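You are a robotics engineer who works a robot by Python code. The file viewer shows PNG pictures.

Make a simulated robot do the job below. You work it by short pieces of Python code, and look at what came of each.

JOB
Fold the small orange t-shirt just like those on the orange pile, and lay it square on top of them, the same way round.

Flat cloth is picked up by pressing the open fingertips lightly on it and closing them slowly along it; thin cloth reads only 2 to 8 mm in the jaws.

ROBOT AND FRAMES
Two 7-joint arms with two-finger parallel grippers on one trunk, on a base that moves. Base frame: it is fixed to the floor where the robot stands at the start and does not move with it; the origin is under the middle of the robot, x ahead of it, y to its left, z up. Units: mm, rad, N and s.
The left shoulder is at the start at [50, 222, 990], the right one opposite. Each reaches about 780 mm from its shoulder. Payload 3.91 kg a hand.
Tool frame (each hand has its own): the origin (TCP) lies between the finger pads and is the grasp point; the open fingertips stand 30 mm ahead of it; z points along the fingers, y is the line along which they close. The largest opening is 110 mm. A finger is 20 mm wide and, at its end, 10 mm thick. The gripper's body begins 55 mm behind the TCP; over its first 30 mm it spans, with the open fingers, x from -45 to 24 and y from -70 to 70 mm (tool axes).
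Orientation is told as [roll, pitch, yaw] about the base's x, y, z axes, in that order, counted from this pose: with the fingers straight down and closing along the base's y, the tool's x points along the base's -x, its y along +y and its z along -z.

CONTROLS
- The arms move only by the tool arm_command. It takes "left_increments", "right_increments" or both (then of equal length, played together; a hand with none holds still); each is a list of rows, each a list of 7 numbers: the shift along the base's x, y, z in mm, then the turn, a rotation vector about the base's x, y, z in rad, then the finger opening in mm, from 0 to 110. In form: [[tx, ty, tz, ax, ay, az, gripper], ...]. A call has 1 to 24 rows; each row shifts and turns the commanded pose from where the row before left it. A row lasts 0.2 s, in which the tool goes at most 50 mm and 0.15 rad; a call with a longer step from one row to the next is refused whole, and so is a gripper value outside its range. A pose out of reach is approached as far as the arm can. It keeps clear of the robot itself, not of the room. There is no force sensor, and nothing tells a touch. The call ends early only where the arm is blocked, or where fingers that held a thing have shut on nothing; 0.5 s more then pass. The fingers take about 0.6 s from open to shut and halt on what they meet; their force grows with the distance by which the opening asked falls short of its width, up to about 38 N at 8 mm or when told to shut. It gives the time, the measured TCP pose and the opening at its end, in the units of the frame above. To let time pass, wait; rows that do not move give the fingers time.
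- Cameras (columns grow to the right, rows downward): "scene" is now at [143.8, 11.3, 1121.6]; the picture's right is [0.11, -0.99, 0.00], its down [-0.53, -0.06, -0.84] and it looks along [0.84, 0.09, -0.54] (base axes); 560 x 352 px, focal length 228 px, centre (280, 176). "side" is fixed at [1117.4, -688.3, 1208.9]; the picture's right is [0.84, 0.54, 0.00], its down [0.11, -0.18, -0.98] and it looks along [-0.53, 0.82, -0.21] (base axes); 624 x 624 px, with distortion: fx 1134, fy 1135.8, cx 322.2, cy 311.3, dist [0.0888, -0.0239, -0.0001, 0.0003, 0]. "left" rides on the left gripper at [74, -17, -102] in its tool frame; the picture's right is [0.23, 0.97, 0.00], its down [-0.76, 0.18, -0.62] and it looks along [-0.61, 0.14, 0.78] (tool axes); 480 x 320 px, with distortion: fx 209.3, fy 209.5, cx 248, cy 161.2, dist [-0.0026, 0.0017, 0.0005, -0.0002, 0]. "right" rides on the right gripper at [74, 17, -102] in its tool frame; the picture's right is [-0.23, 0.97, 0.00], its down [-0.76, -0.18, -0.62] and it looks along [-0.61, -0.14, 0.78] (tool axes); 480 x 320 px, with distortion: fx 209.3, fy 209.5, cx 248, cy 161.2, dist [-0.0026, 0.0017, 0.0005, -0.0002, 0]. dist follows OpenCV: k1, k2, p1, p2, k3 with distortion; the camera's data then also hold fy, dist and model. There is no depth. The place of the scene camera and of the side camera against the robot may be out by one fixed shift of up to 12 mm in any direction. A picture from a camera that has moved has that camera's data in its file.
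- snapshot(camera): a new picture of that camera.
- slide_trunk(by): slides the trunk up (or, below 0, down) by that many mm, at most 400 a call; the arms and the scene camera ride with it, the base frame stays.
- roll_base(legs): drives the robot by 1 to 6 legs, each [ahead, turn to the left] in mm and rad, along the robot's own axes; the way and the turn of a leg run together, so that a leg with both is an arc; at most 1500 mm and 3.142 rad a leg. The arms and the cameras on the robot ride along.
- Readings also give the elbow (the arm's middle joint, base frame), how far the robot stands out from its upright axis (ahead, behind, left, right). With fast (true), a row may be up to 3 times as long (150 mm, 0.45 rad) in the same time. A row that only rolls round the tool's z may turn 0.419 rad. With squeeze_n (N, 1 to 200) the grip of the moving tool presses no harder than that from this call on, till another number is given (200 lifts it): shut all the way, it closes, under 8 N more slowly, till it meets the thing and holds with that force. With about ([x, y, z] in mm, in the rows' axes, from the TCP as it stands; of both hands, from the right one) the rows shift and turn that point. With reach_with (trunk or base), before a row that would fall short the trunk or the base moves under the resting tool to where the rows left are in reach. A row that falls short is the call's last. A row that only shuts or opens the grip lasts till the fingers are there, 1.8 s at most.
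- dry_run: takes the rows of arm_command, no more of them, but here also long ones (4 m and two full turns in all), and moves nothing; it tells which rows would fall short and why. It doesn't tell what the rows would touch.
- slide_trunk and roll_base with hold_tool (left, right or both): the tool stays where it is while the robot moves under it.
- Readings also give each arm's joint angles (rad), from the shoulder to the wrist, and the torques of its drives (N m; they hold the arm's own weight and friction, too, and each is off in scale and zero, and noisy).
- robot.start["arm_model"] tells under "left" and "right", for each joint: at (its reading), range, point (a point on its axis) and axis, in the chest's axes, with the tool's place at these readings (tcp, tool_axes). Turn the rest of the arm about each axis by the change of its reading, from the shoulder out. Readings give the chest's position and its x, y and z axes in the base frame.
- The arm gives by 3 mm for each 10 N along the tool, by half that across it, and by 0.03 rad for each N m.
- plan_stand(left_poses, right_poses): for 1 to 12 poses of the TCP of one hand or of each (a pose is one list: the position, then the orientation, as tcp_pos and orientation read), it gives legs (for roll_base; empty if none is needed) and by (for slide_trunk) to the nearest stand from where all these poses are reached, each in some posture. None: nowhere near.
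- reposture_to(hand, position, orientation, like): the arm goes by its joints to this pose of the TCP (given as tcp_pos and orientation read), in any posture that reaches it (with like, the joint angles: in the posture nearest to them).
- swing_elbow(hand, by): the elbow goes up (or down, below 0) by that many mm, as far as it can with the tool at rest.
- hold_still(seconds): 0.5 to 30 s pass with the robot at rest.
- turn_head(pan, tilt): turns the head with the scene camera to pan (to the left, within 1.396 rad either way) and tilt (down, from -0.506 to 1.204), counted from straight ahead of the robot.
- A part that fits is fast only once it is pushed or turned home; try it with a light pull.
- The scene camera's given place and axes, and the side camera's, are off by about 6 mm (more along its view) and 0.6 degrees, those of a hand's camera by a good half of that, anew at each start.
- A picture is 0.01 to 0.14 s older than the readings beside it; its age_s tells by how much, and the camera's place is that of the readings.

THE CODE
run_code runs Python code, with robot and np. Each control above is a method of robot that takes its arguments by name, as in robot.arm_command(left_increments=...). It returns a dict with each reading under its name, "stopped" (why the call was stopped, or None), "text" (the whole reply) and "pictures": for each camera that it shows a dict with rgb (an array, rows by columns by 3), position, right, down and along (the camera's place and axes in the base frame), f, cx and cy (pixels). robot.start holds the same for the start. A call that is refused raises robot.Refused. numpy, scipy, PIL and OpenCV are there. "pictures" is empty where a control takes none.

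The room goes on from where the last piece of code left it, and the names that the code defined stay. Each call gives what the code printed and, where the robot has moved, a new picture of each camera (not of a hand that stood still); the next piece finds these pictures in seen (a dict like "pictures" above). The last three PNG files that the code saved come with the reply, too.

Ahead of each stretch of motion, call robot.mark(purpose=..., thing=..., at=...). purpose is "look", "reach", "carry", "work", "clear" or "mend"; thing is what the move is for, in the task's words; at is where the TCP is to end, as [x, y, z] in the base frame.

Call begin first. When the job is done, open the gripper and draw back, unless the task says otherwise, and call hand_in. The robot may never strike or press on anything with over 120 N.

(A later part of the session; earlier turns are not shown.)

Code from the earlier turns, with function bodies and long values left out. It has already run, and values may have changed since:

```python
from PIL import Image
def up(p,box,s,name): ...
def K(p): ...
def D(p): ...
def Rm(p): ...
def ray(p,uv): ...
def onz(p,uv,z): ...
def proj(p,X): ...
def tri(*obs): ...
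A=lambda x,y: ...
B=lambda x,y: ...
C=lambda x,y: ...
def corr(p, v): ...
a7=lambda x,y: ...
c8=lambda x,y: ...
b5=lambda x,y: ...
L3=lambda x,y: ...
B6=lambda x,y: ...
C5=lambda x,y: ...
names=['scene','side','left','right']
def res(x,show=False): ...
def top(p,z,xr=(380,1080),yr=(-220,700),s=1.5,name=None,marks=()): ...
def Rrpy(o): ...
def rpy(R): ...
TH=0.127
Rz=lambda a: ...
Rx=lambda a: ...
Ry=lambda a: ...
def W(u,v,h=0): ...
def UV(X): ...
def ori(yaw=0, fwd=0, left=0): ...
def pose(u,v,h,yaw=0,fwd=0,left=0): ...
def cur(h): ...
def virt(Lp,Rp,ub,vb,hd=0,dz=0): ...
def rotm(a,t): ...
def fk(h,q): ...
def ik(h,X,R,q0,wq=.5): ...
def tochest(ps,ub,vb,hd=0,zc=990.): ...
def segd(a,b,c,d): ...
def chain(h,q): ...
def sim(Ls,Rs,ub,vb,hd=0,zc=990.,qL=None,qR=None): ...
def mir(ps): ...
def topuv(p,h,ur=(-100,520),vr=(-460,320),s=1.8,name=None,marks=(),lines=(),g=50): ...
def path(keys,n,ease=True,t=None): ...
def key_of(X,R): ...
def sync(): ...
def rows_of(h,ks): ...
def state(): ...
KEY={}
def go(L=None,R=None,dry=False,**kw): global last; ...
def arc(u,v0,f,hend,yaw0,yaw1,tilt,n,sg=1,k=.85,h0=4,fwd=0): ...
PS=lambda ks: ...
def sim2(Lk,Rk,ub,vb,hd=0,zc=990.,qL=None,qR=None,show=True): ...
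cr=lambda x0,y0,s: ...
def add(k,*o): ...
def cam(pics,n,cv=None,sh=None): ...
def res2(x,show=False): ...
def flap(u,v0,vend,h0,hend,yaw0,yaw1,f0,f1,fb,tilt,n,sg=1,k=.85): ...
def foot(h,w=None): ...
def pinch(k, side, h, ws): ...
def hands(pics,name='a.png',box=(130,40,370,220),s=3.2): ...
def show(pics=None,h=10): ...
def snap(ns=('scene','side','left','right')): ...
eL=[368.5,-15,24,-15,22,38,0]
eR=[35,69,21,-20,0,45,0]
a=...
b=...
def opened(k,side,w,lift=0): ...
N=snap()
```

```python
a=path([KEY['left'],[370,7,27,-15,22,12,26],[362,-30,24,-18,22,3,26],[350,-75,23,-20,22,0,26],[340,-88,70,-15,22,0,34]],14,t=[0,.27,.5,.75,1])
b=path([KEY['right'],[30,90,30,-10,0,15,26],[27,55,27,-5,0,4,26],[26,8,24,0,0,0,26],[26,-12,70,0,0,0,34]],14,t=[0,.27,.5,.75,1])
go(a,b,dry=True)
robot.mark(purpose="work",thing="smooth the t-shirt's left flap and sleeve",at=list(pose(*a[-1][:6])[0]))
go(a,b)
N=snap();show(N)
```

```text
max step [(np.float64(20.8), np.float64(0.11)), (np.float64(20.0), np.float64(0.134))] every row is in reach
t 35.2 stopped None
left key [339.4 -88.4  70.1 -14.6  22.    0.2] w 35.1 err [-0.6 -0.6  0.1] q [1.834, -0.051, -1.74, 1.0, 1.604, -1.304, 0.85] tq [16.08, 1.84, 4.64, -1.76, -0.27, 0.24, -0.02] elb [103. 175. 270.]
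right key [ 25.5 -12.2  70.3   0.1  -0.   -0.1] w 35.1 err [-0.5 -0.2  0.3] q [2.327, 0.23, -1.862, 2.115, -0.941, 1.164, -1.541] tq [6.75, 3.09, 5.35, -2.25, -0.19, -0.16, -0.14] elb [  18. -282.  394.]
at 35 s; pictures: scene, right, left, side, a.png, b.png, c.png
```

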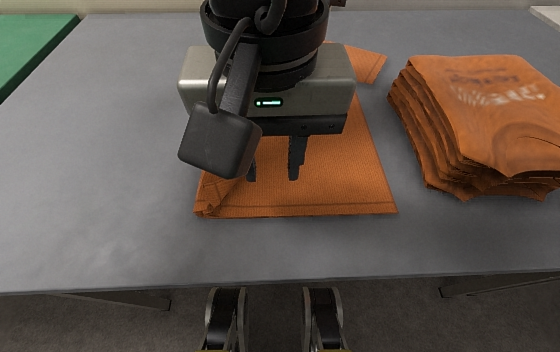

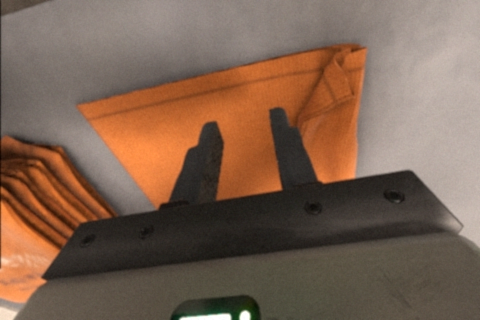

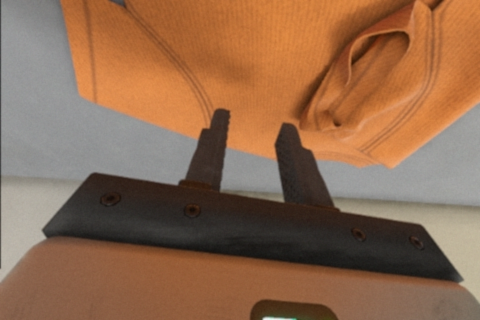

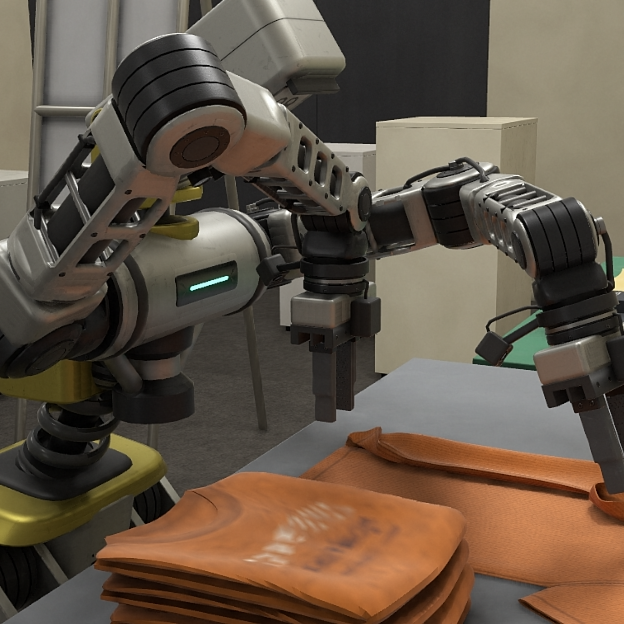

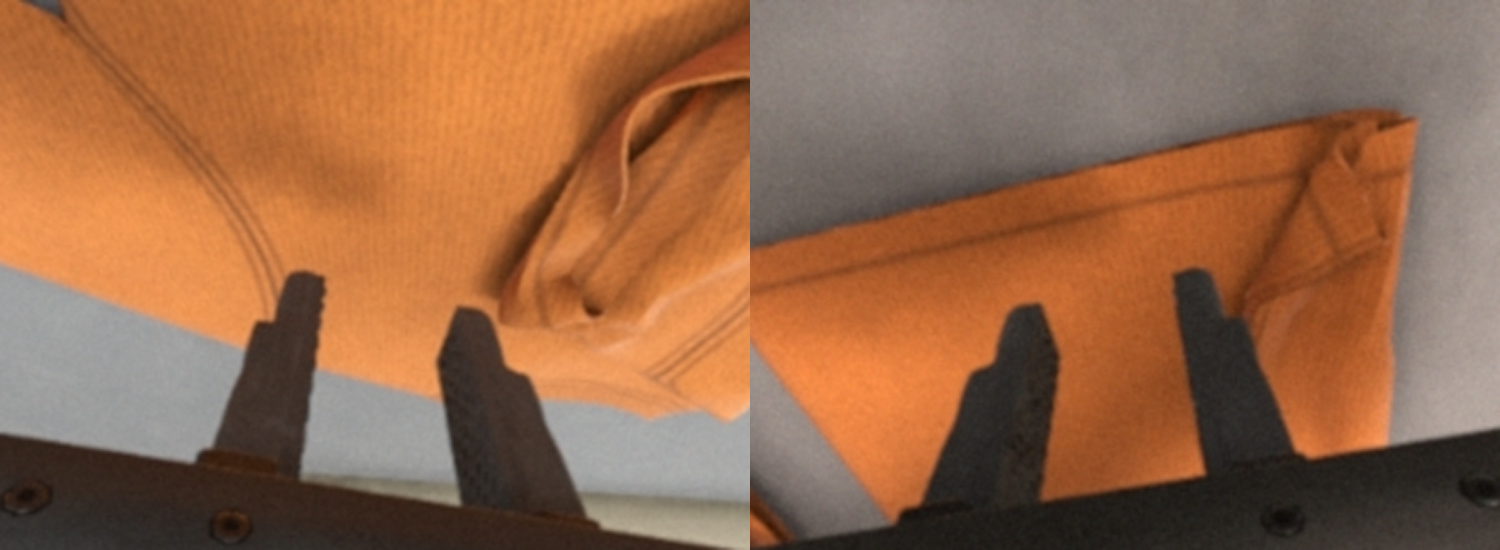

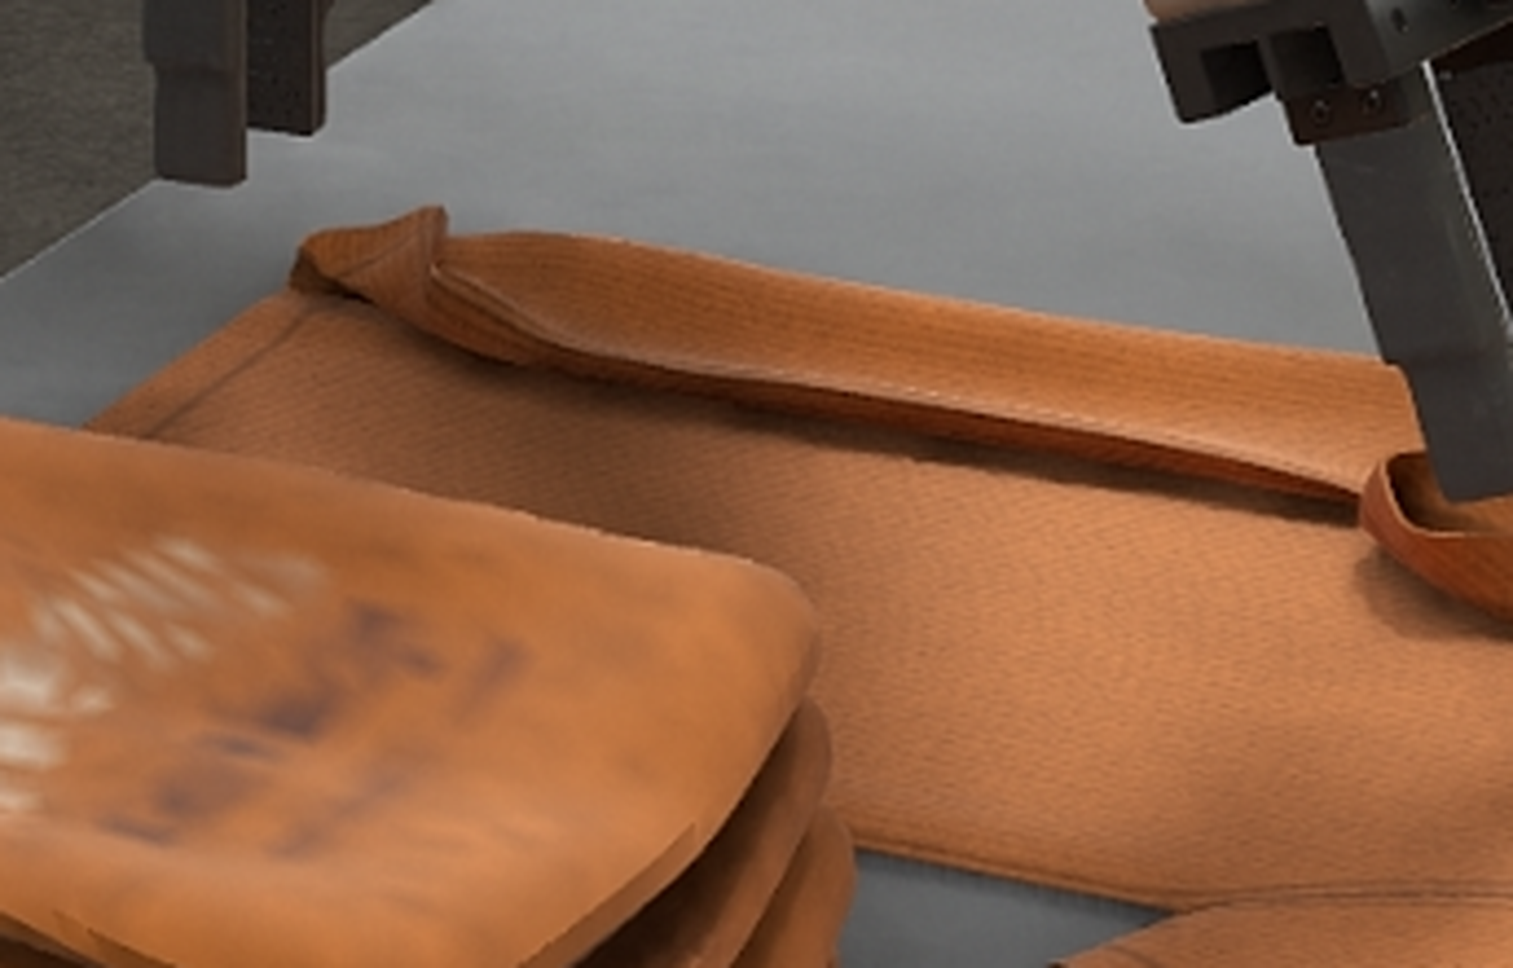

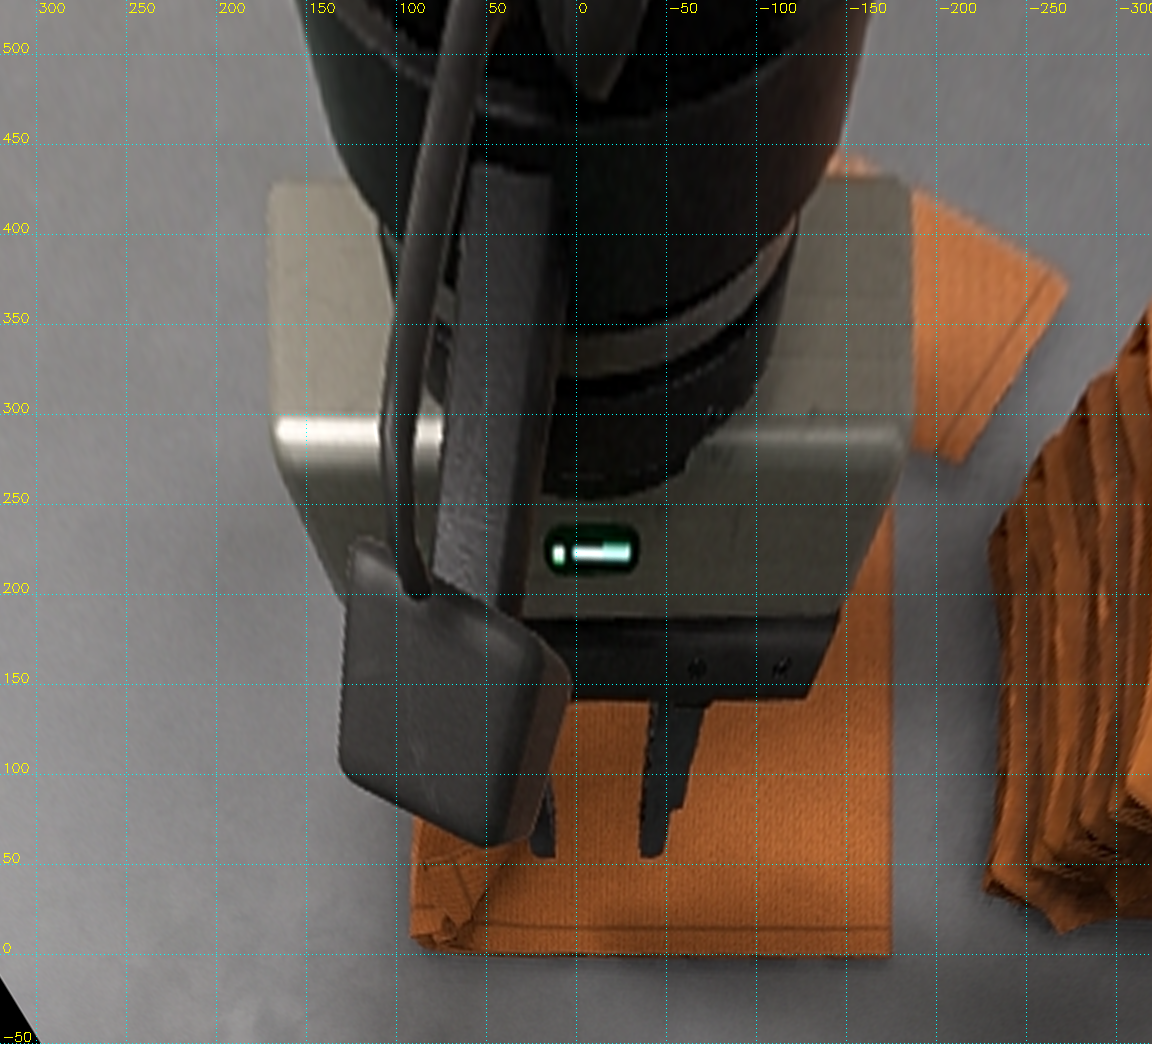

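```python
def avg(n,k=6):
    ps=[robot.snapshot(camera=n)['pictures'][n] for i in range(k)];p=dict(ps[0]);p['rgb']=np.mean([q['rgb'] for q in ps],0).round().astype(np.uint8);return p
N={n:avg(n) for n in names}
a=topuv(cam(N,'right'),18,ur=(-20,130),vr=(-20,130),s=5,g=25)
b=topuv(cam(N,'left'),20,ur=(270,500),vr=(-100,130),s=5*150/230,g=25)
Image.fromarray(np.hstack([a[:750],b[:750]])).save('a.png')
up(N['right'],(280,30,390,160),8,'b.png');up(N['left'],(280,0,480,180),6,'c.png')
```

```text
at 35 s; pictures: a.png, b.png, c.png
```

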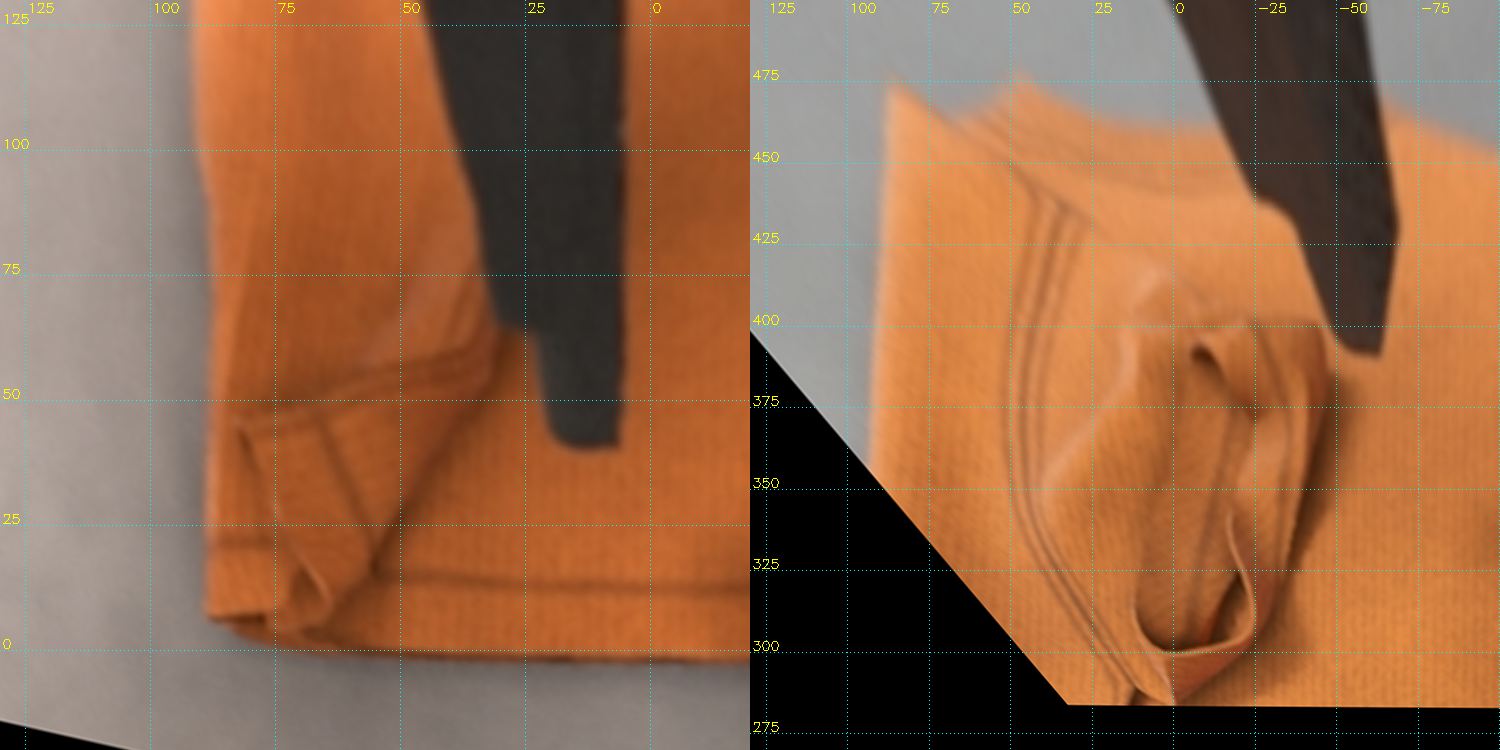

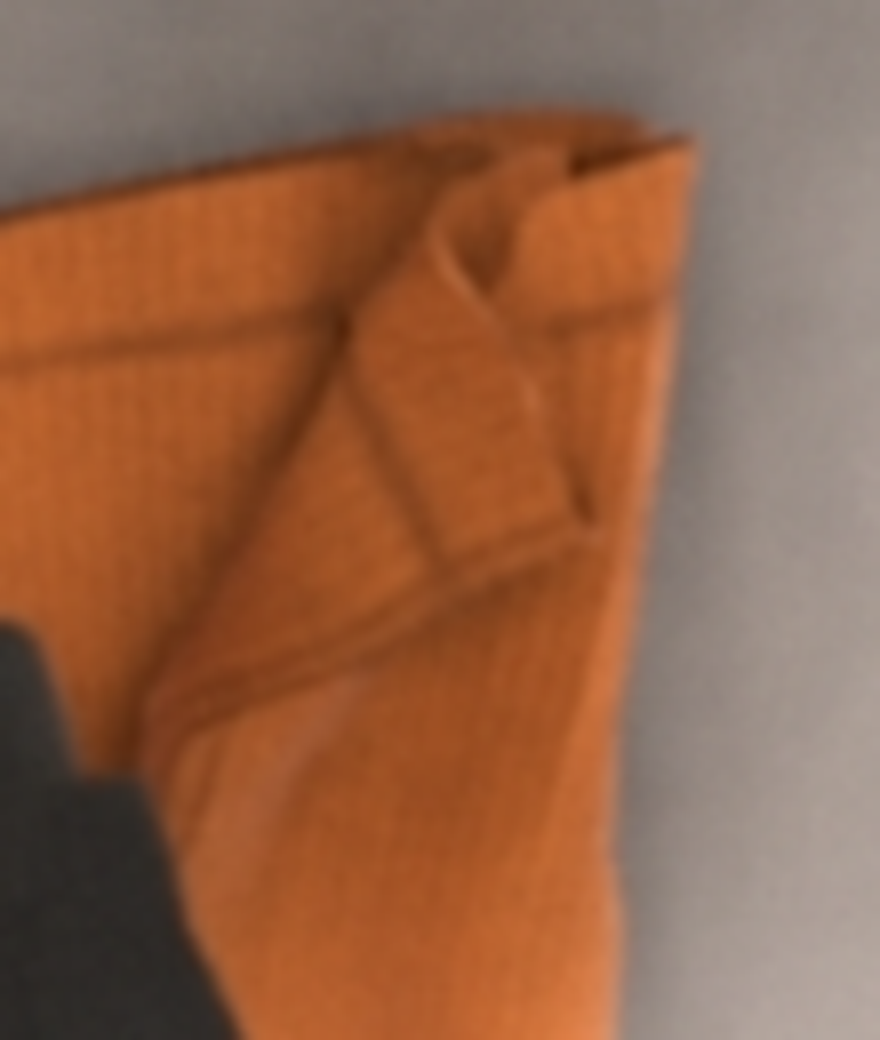

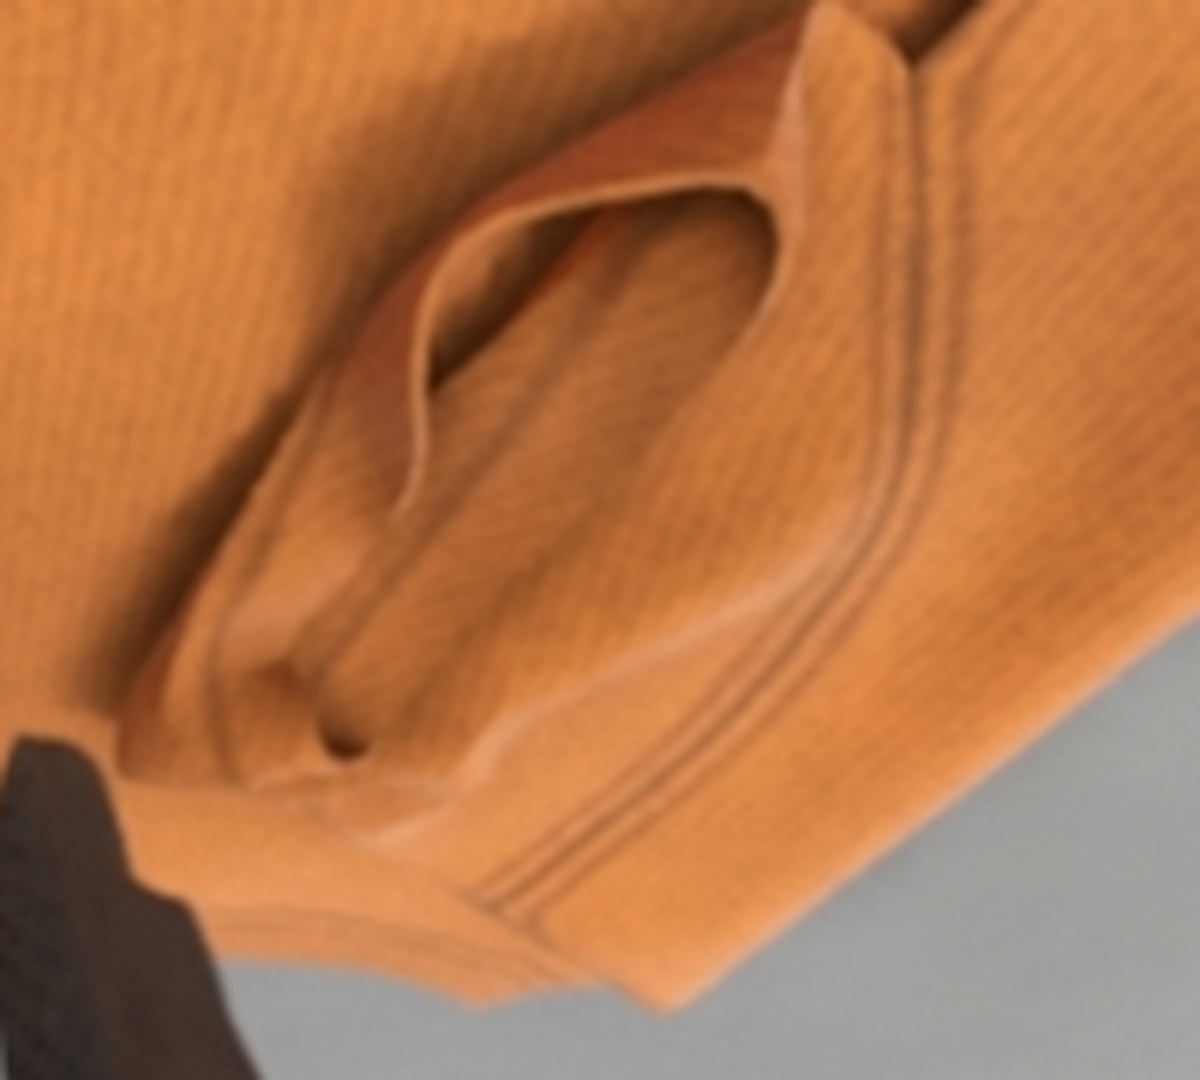

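```python
pL=[364,52,15,-14,16,0,12];pR=[76,74,13,-50,0,0,12]
a=path([KEY['left'],[352,-10,72,-14,19,0,20],[364,50,45,-14,16,0,12],pL],10,t=[0,.35,.7,1])
b=path([KEY['right'],[52,35,68,-28,0,0,20],[76,73,45,-49,0,0,12],pR],10,t=[0,.35,.7,1])
go(a,b,dry=True)
robot.mark(purpose="mend",thing="smooth the curled sleeve and hem corner of the t-shirt",at=list(pose(*pL[:6])[0]))
go(a,b)
N=snap();show(N)
```

```text
max step [(np.float64(33.4), np.float64(0.027)), (np.float64(24.8), np.float64(0.195))] every row is in reach
Traceback (most recent call last):
  File "code32", line 7, in <module>
    go(a,b)
    ~~^^^^^
  File "code11", line 34, in go
    last=robot.arm_command(**a,**kw);CMD.update(end)
Refused: row 4 steps farther than a row can; nothing moved
at 35 s; pictures: scene, side
```

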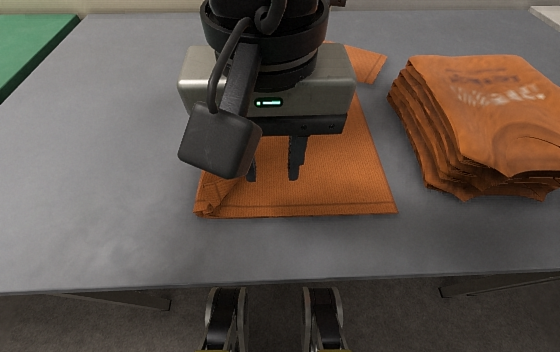

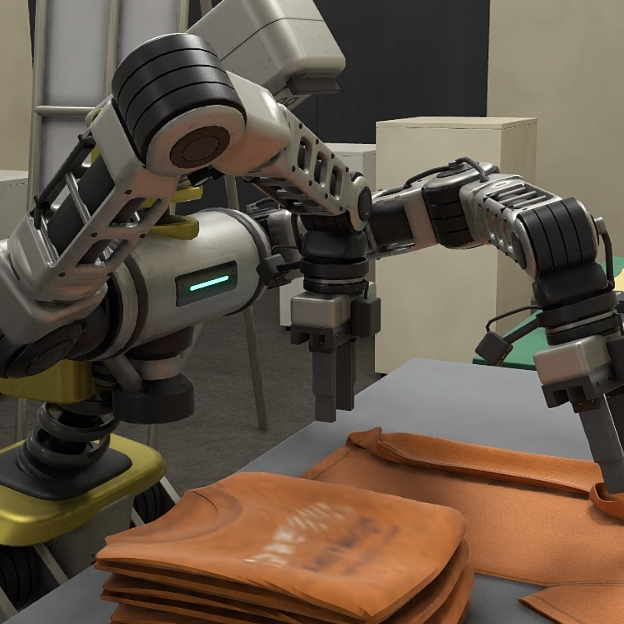

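```python
a=path([KEY['left'],[352,-10,72,-14,19,0,20],[364,50,45,-14,16,0,12],pL],13,t=[0,.38,.78,1])
b=path([KEY['right'],[52,35,68,-24,0,0,20],[76,73,45,-47,0,0,12],pR],13,t=[0,.38,.78,1])
go(a,b)
N=snap();show(N)
```

```text
t 38.2 stopped None
left key [364.   51.9  14.9 -13.9  15.8   0.2] w 12.2 err [ 0.1 -0.3 -0. ] q [1.763, 0.283, -1.799, 1.152, 1.639, -1.271, 0.667] tq [16.5, 0.59, 5.09, -1.04, -0.22, 0.23, 0.06] elb [107. 273. 246.]
right key [ 76.5  73.9  13.4 -49.8  -0.3   0. ] w 12.2 err [ 0.6 -0.1  0.4] q [2.299, -0.152, -2.07, 1.745, -0.813, 0.981, -0.846] tq [8.02, 6.84, 5.02, -2.27, -0.14, -0.15, -0.18] elb [  28. -170.  381.]
at 38 s; pictures: scene, right, left, side, a.png, b.png, c.png
```

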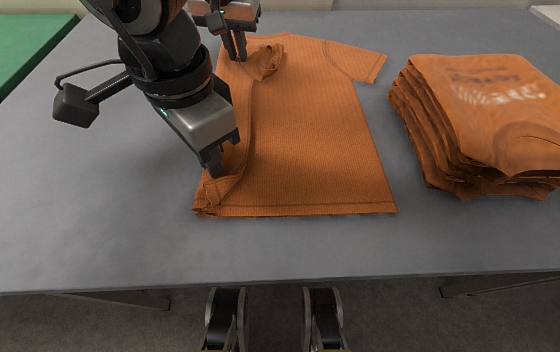

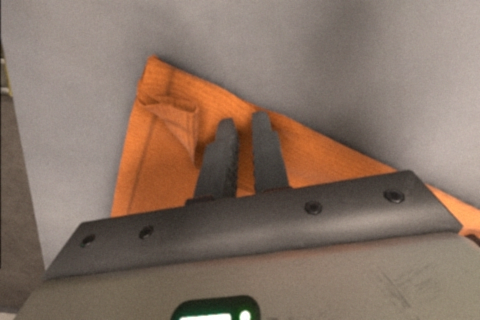

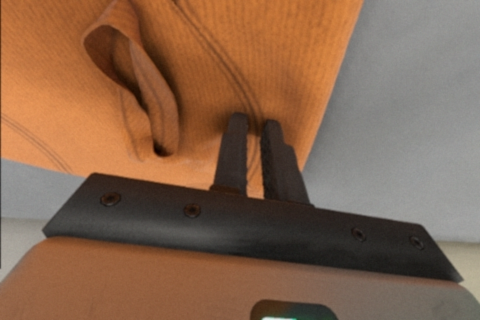

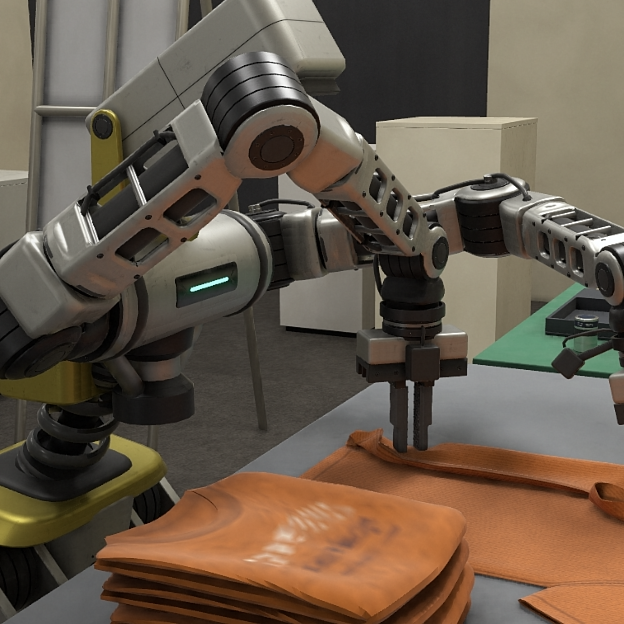

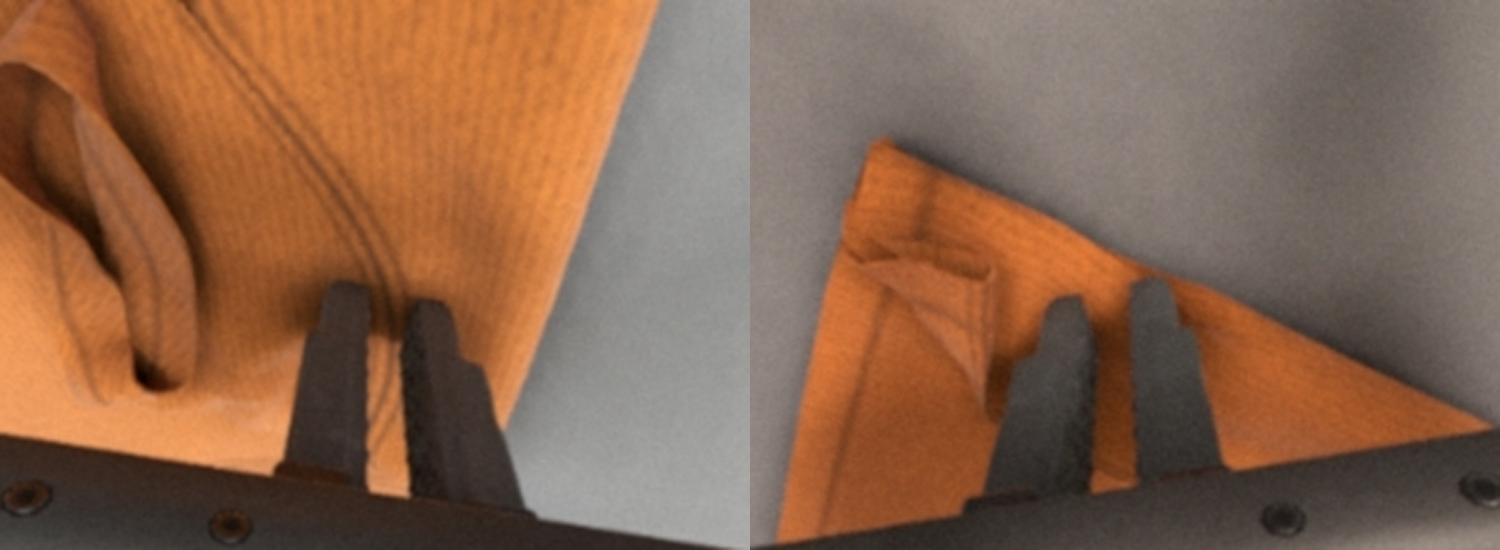

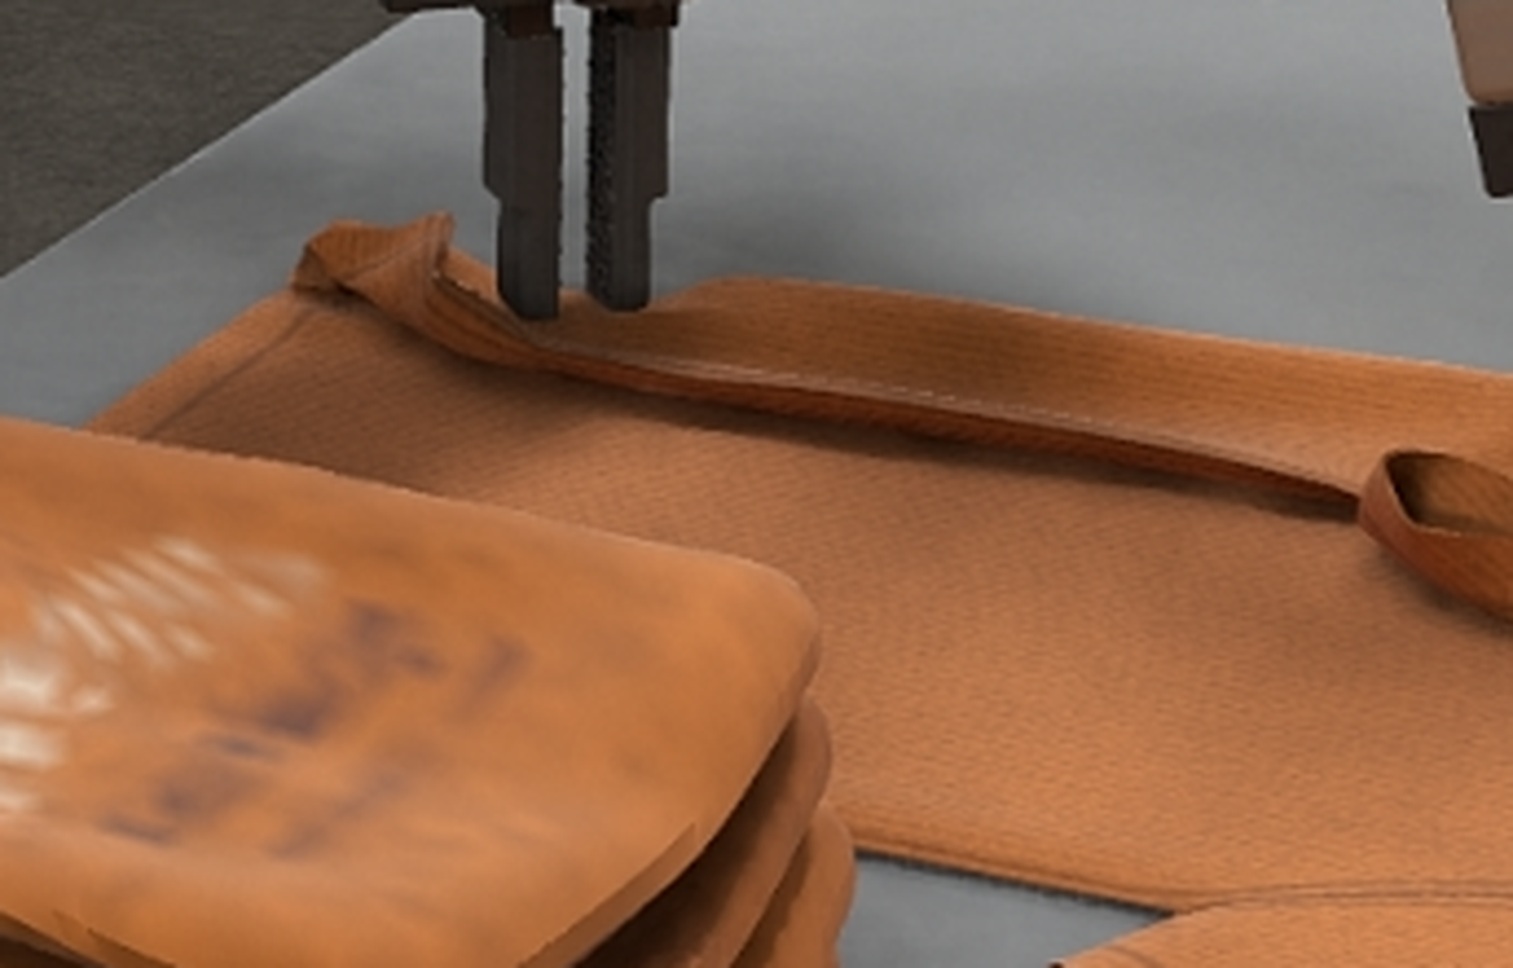

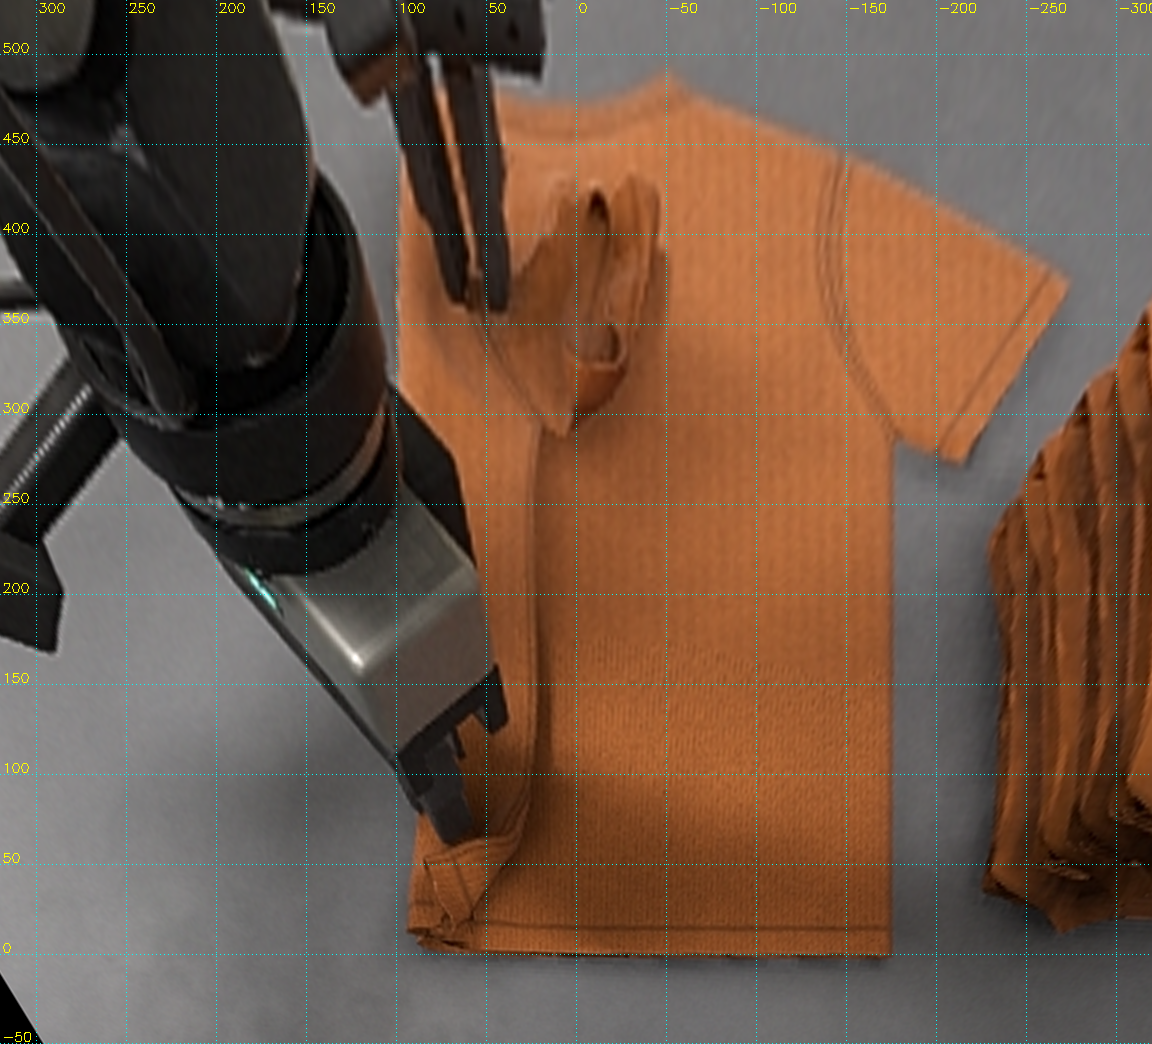

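```python
def spread(k,side,h,ws,rise=2.):
    k=np.array(k,float);y=np.radians(k[3]);d=np.array([-np.sin(y),np.cos(y)])*side;out=[];tl=np.degrees(rise/ws[-1])
    for w in ws:
        q=k.copy();q[:2]-=d*(w-k[6])/2;q[2]=h+rise/2*w/ws[-1];q[5]=-side*tl;q[6]=w;out.append(q)
    return out
a=spread(KEY['left'],1,9.5,[12,12]+list(np.linspace(20,110,10)));b=spread(KEY['right'],1,7,[12,12]+list(np.linspace(19,98,10)))
go(a,b)
N=snap();show(N)
```

```text
t 41.0 stopped None
left key [350.6   4.   12.  -13.5  15.7  -0.6] w 109.9 err [-1.4 -0.9  1.6] q [1.747, 0.18, -1.777, 1.126, 1.623, -1.279, 0.754] tq [14.95, 0.19, 4.9, -1.84, -0.33, 0.47, -0.04] elb [111. 244. 242.]
right key [ 44.5  47.3   9.6 -49.7   0.1  -1.2] w 97.4 err [1.2 1.2 1.6] q [2.361, -0.106, -2.072, 1.911, -0.812, 0.922, -0.785] tq [6.18, 5.23, 4.12, -0.95, 0.38, 0.03, -0.08] elb [  17. -183.  397.]
at 41 s; pictures: scene, right, left, side, a.png, b.png, c.png
```

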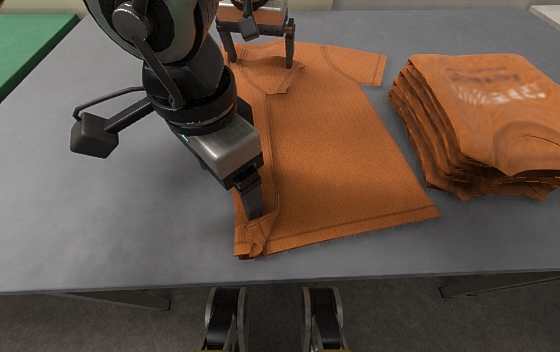

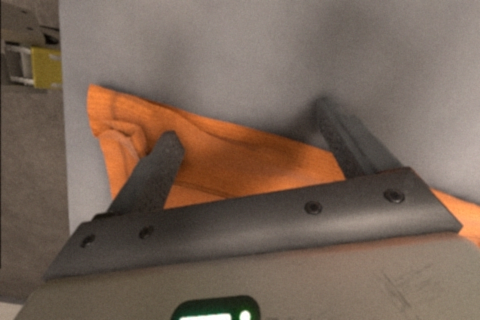

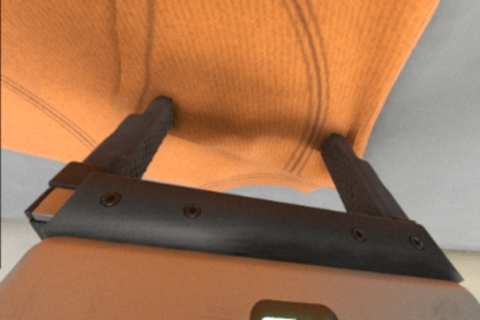

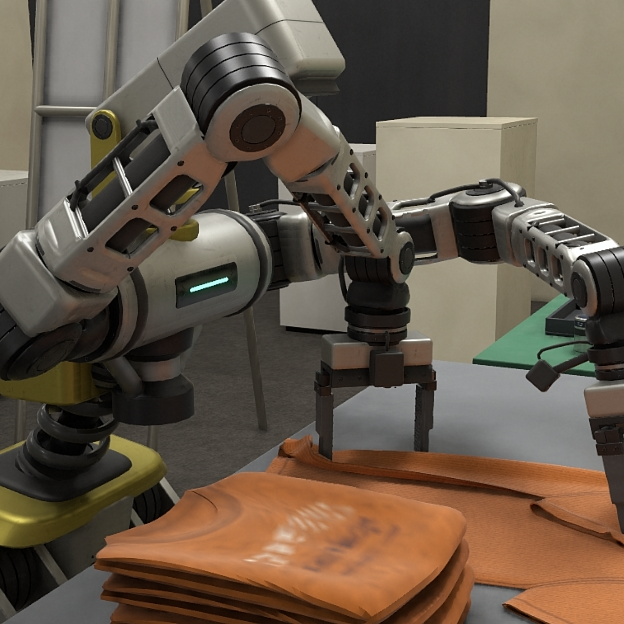

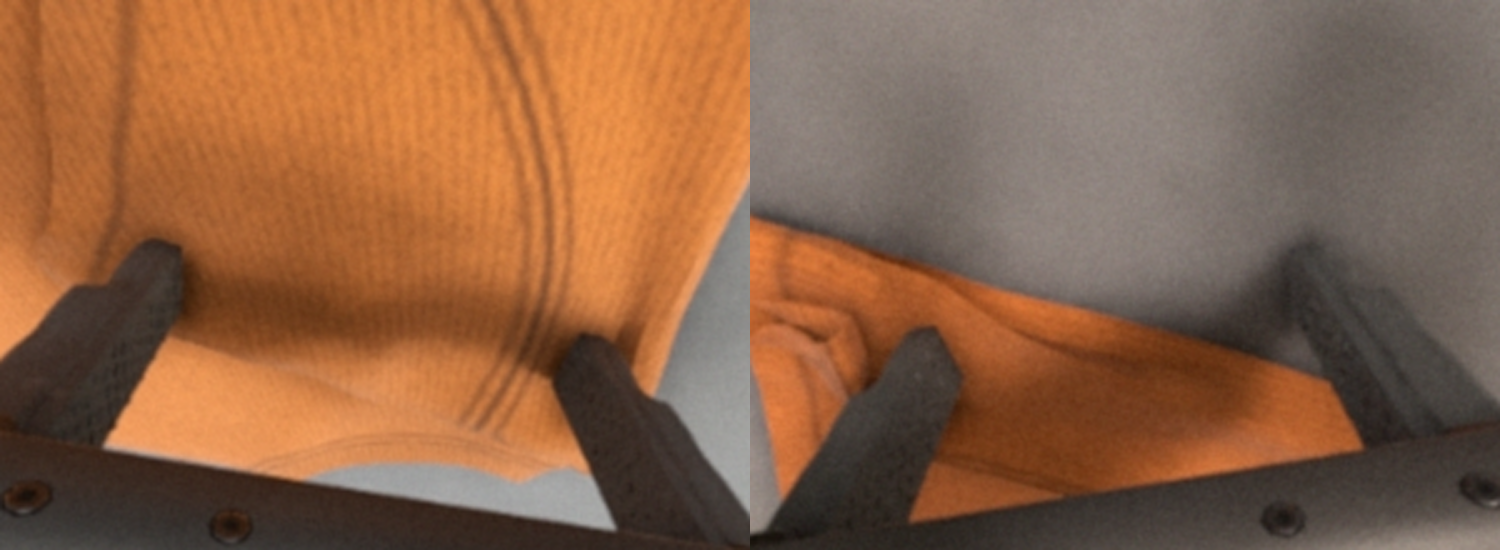

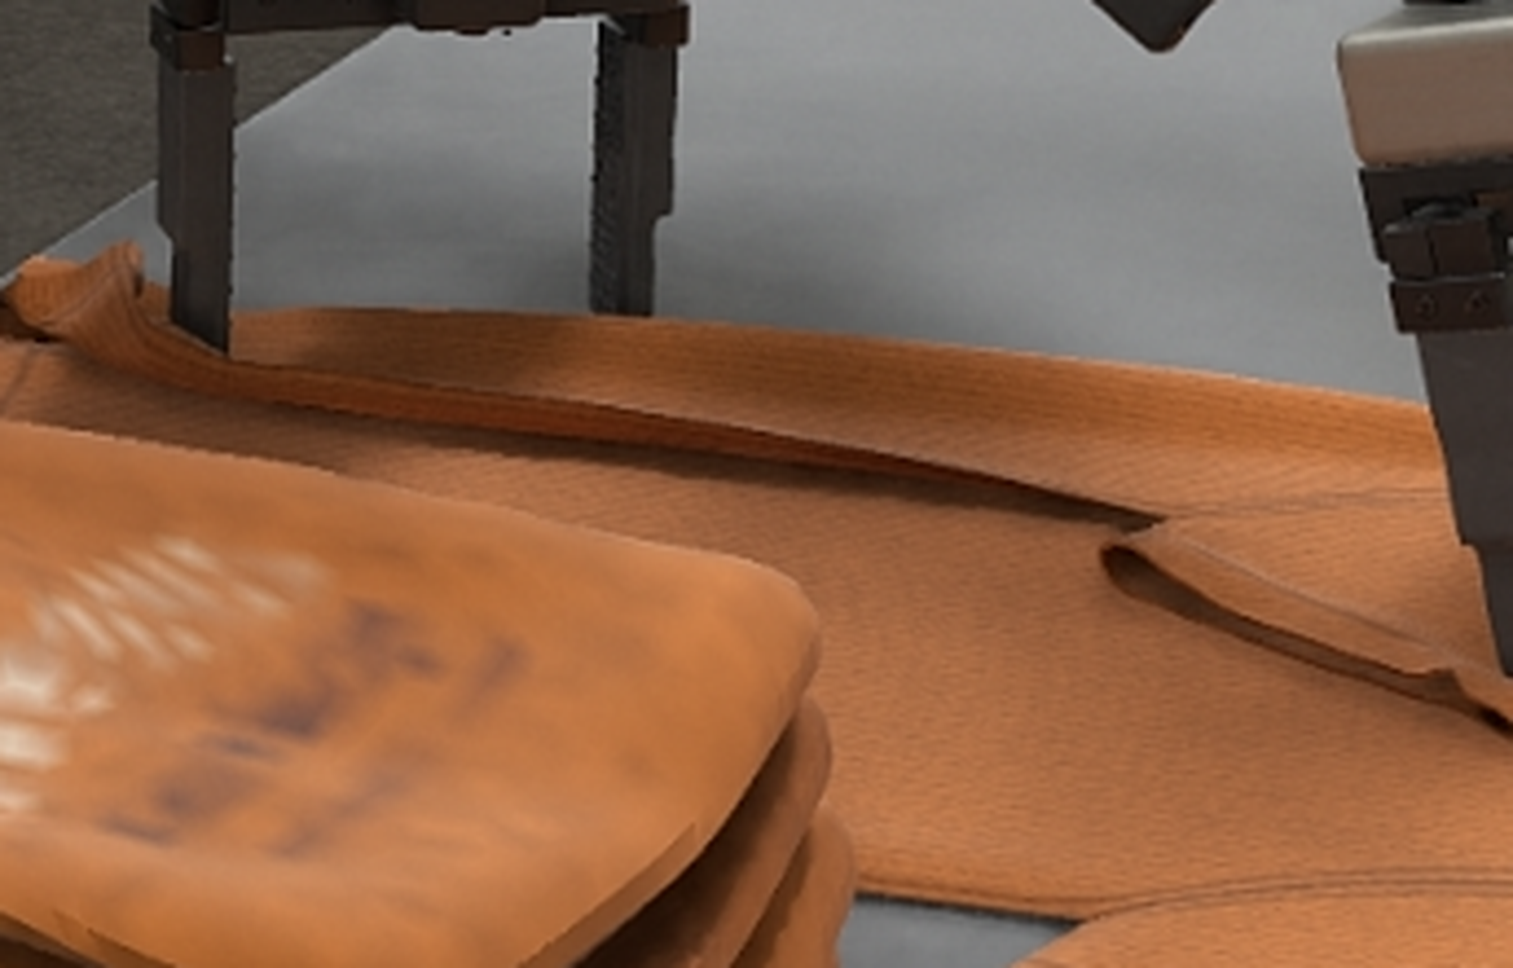

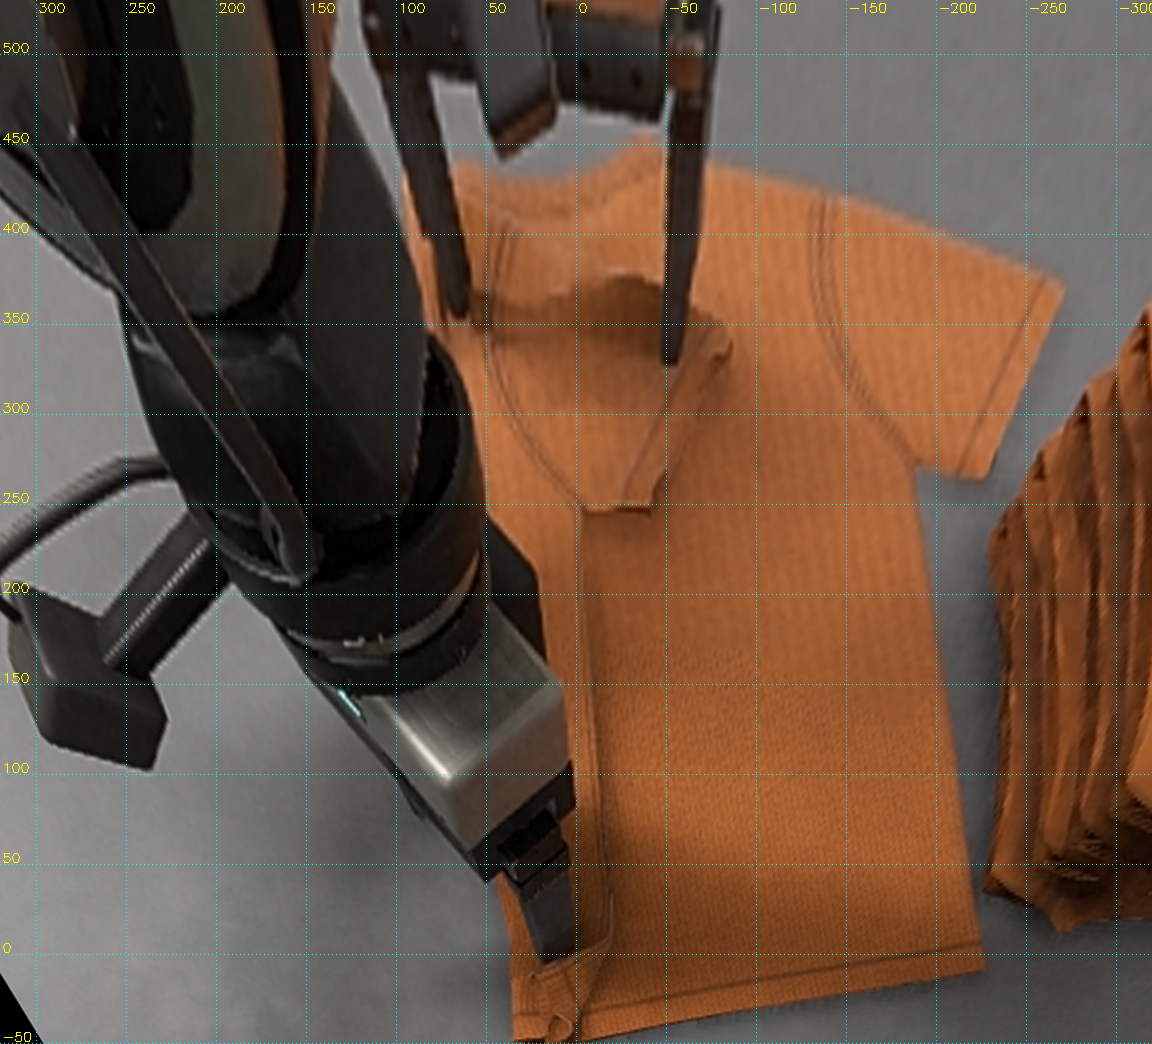

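```python
kl=KEY['left'].copy();kr=KEY['right'].copy()
el=kl.copy();el[3]-=8;el[2]-=1.5
er=kr.copy();er[1]+=52;er[0]+=2;er[3]-=6;er[2]-=1;er[5]=0
ml=kl.copy();ml[2]-=1.5;mr=kr.copy();mr[2]-=1;mr[5]=0
robot.mark(purpose="mend",thing="slide the t-shirt square again",at=list(pose(*er[:6])[0]))
a=[ml]+path([ml,el],7);b=[mr]+path([mr,er],7)
go(a,b,dry=True);go(a,b)
N=snap();show(N)
```

```text
max step [(np.float64(1.5), np.float64(0.03)), (np.float64(11.0), np.float64(0.022))] every row is in reach
t 43.0 stopped None
left key [350.4   3.7  11.8 -21.6  15.8  -0.5] w 109.9 err [-1.6 -1.3  2.9] q [1.744, 0.199, -1.778, 1.131, 1.653, -1.251, 0.595] tq [14.01, 0.75, 4.55, -1.19, -0.23, 0.64, -0.13] elb [111. 249. 242.]
right key [ 45.3  97.6   9.9 -55.8   0.3  -0.5] w 97.7 err [ 0.5 -0.5  2.9] q [2.347, -0.255, -2.04, 1.742, -0.754, 0.951, -0.682] tq [5.24, 5.59, 5.0, -1.6, 0.51, -0.89, 0.0] elb [  14. -139.  388.]
at 43 s; pictures: scene, right, left, side, a.png, b.png, c.png
```

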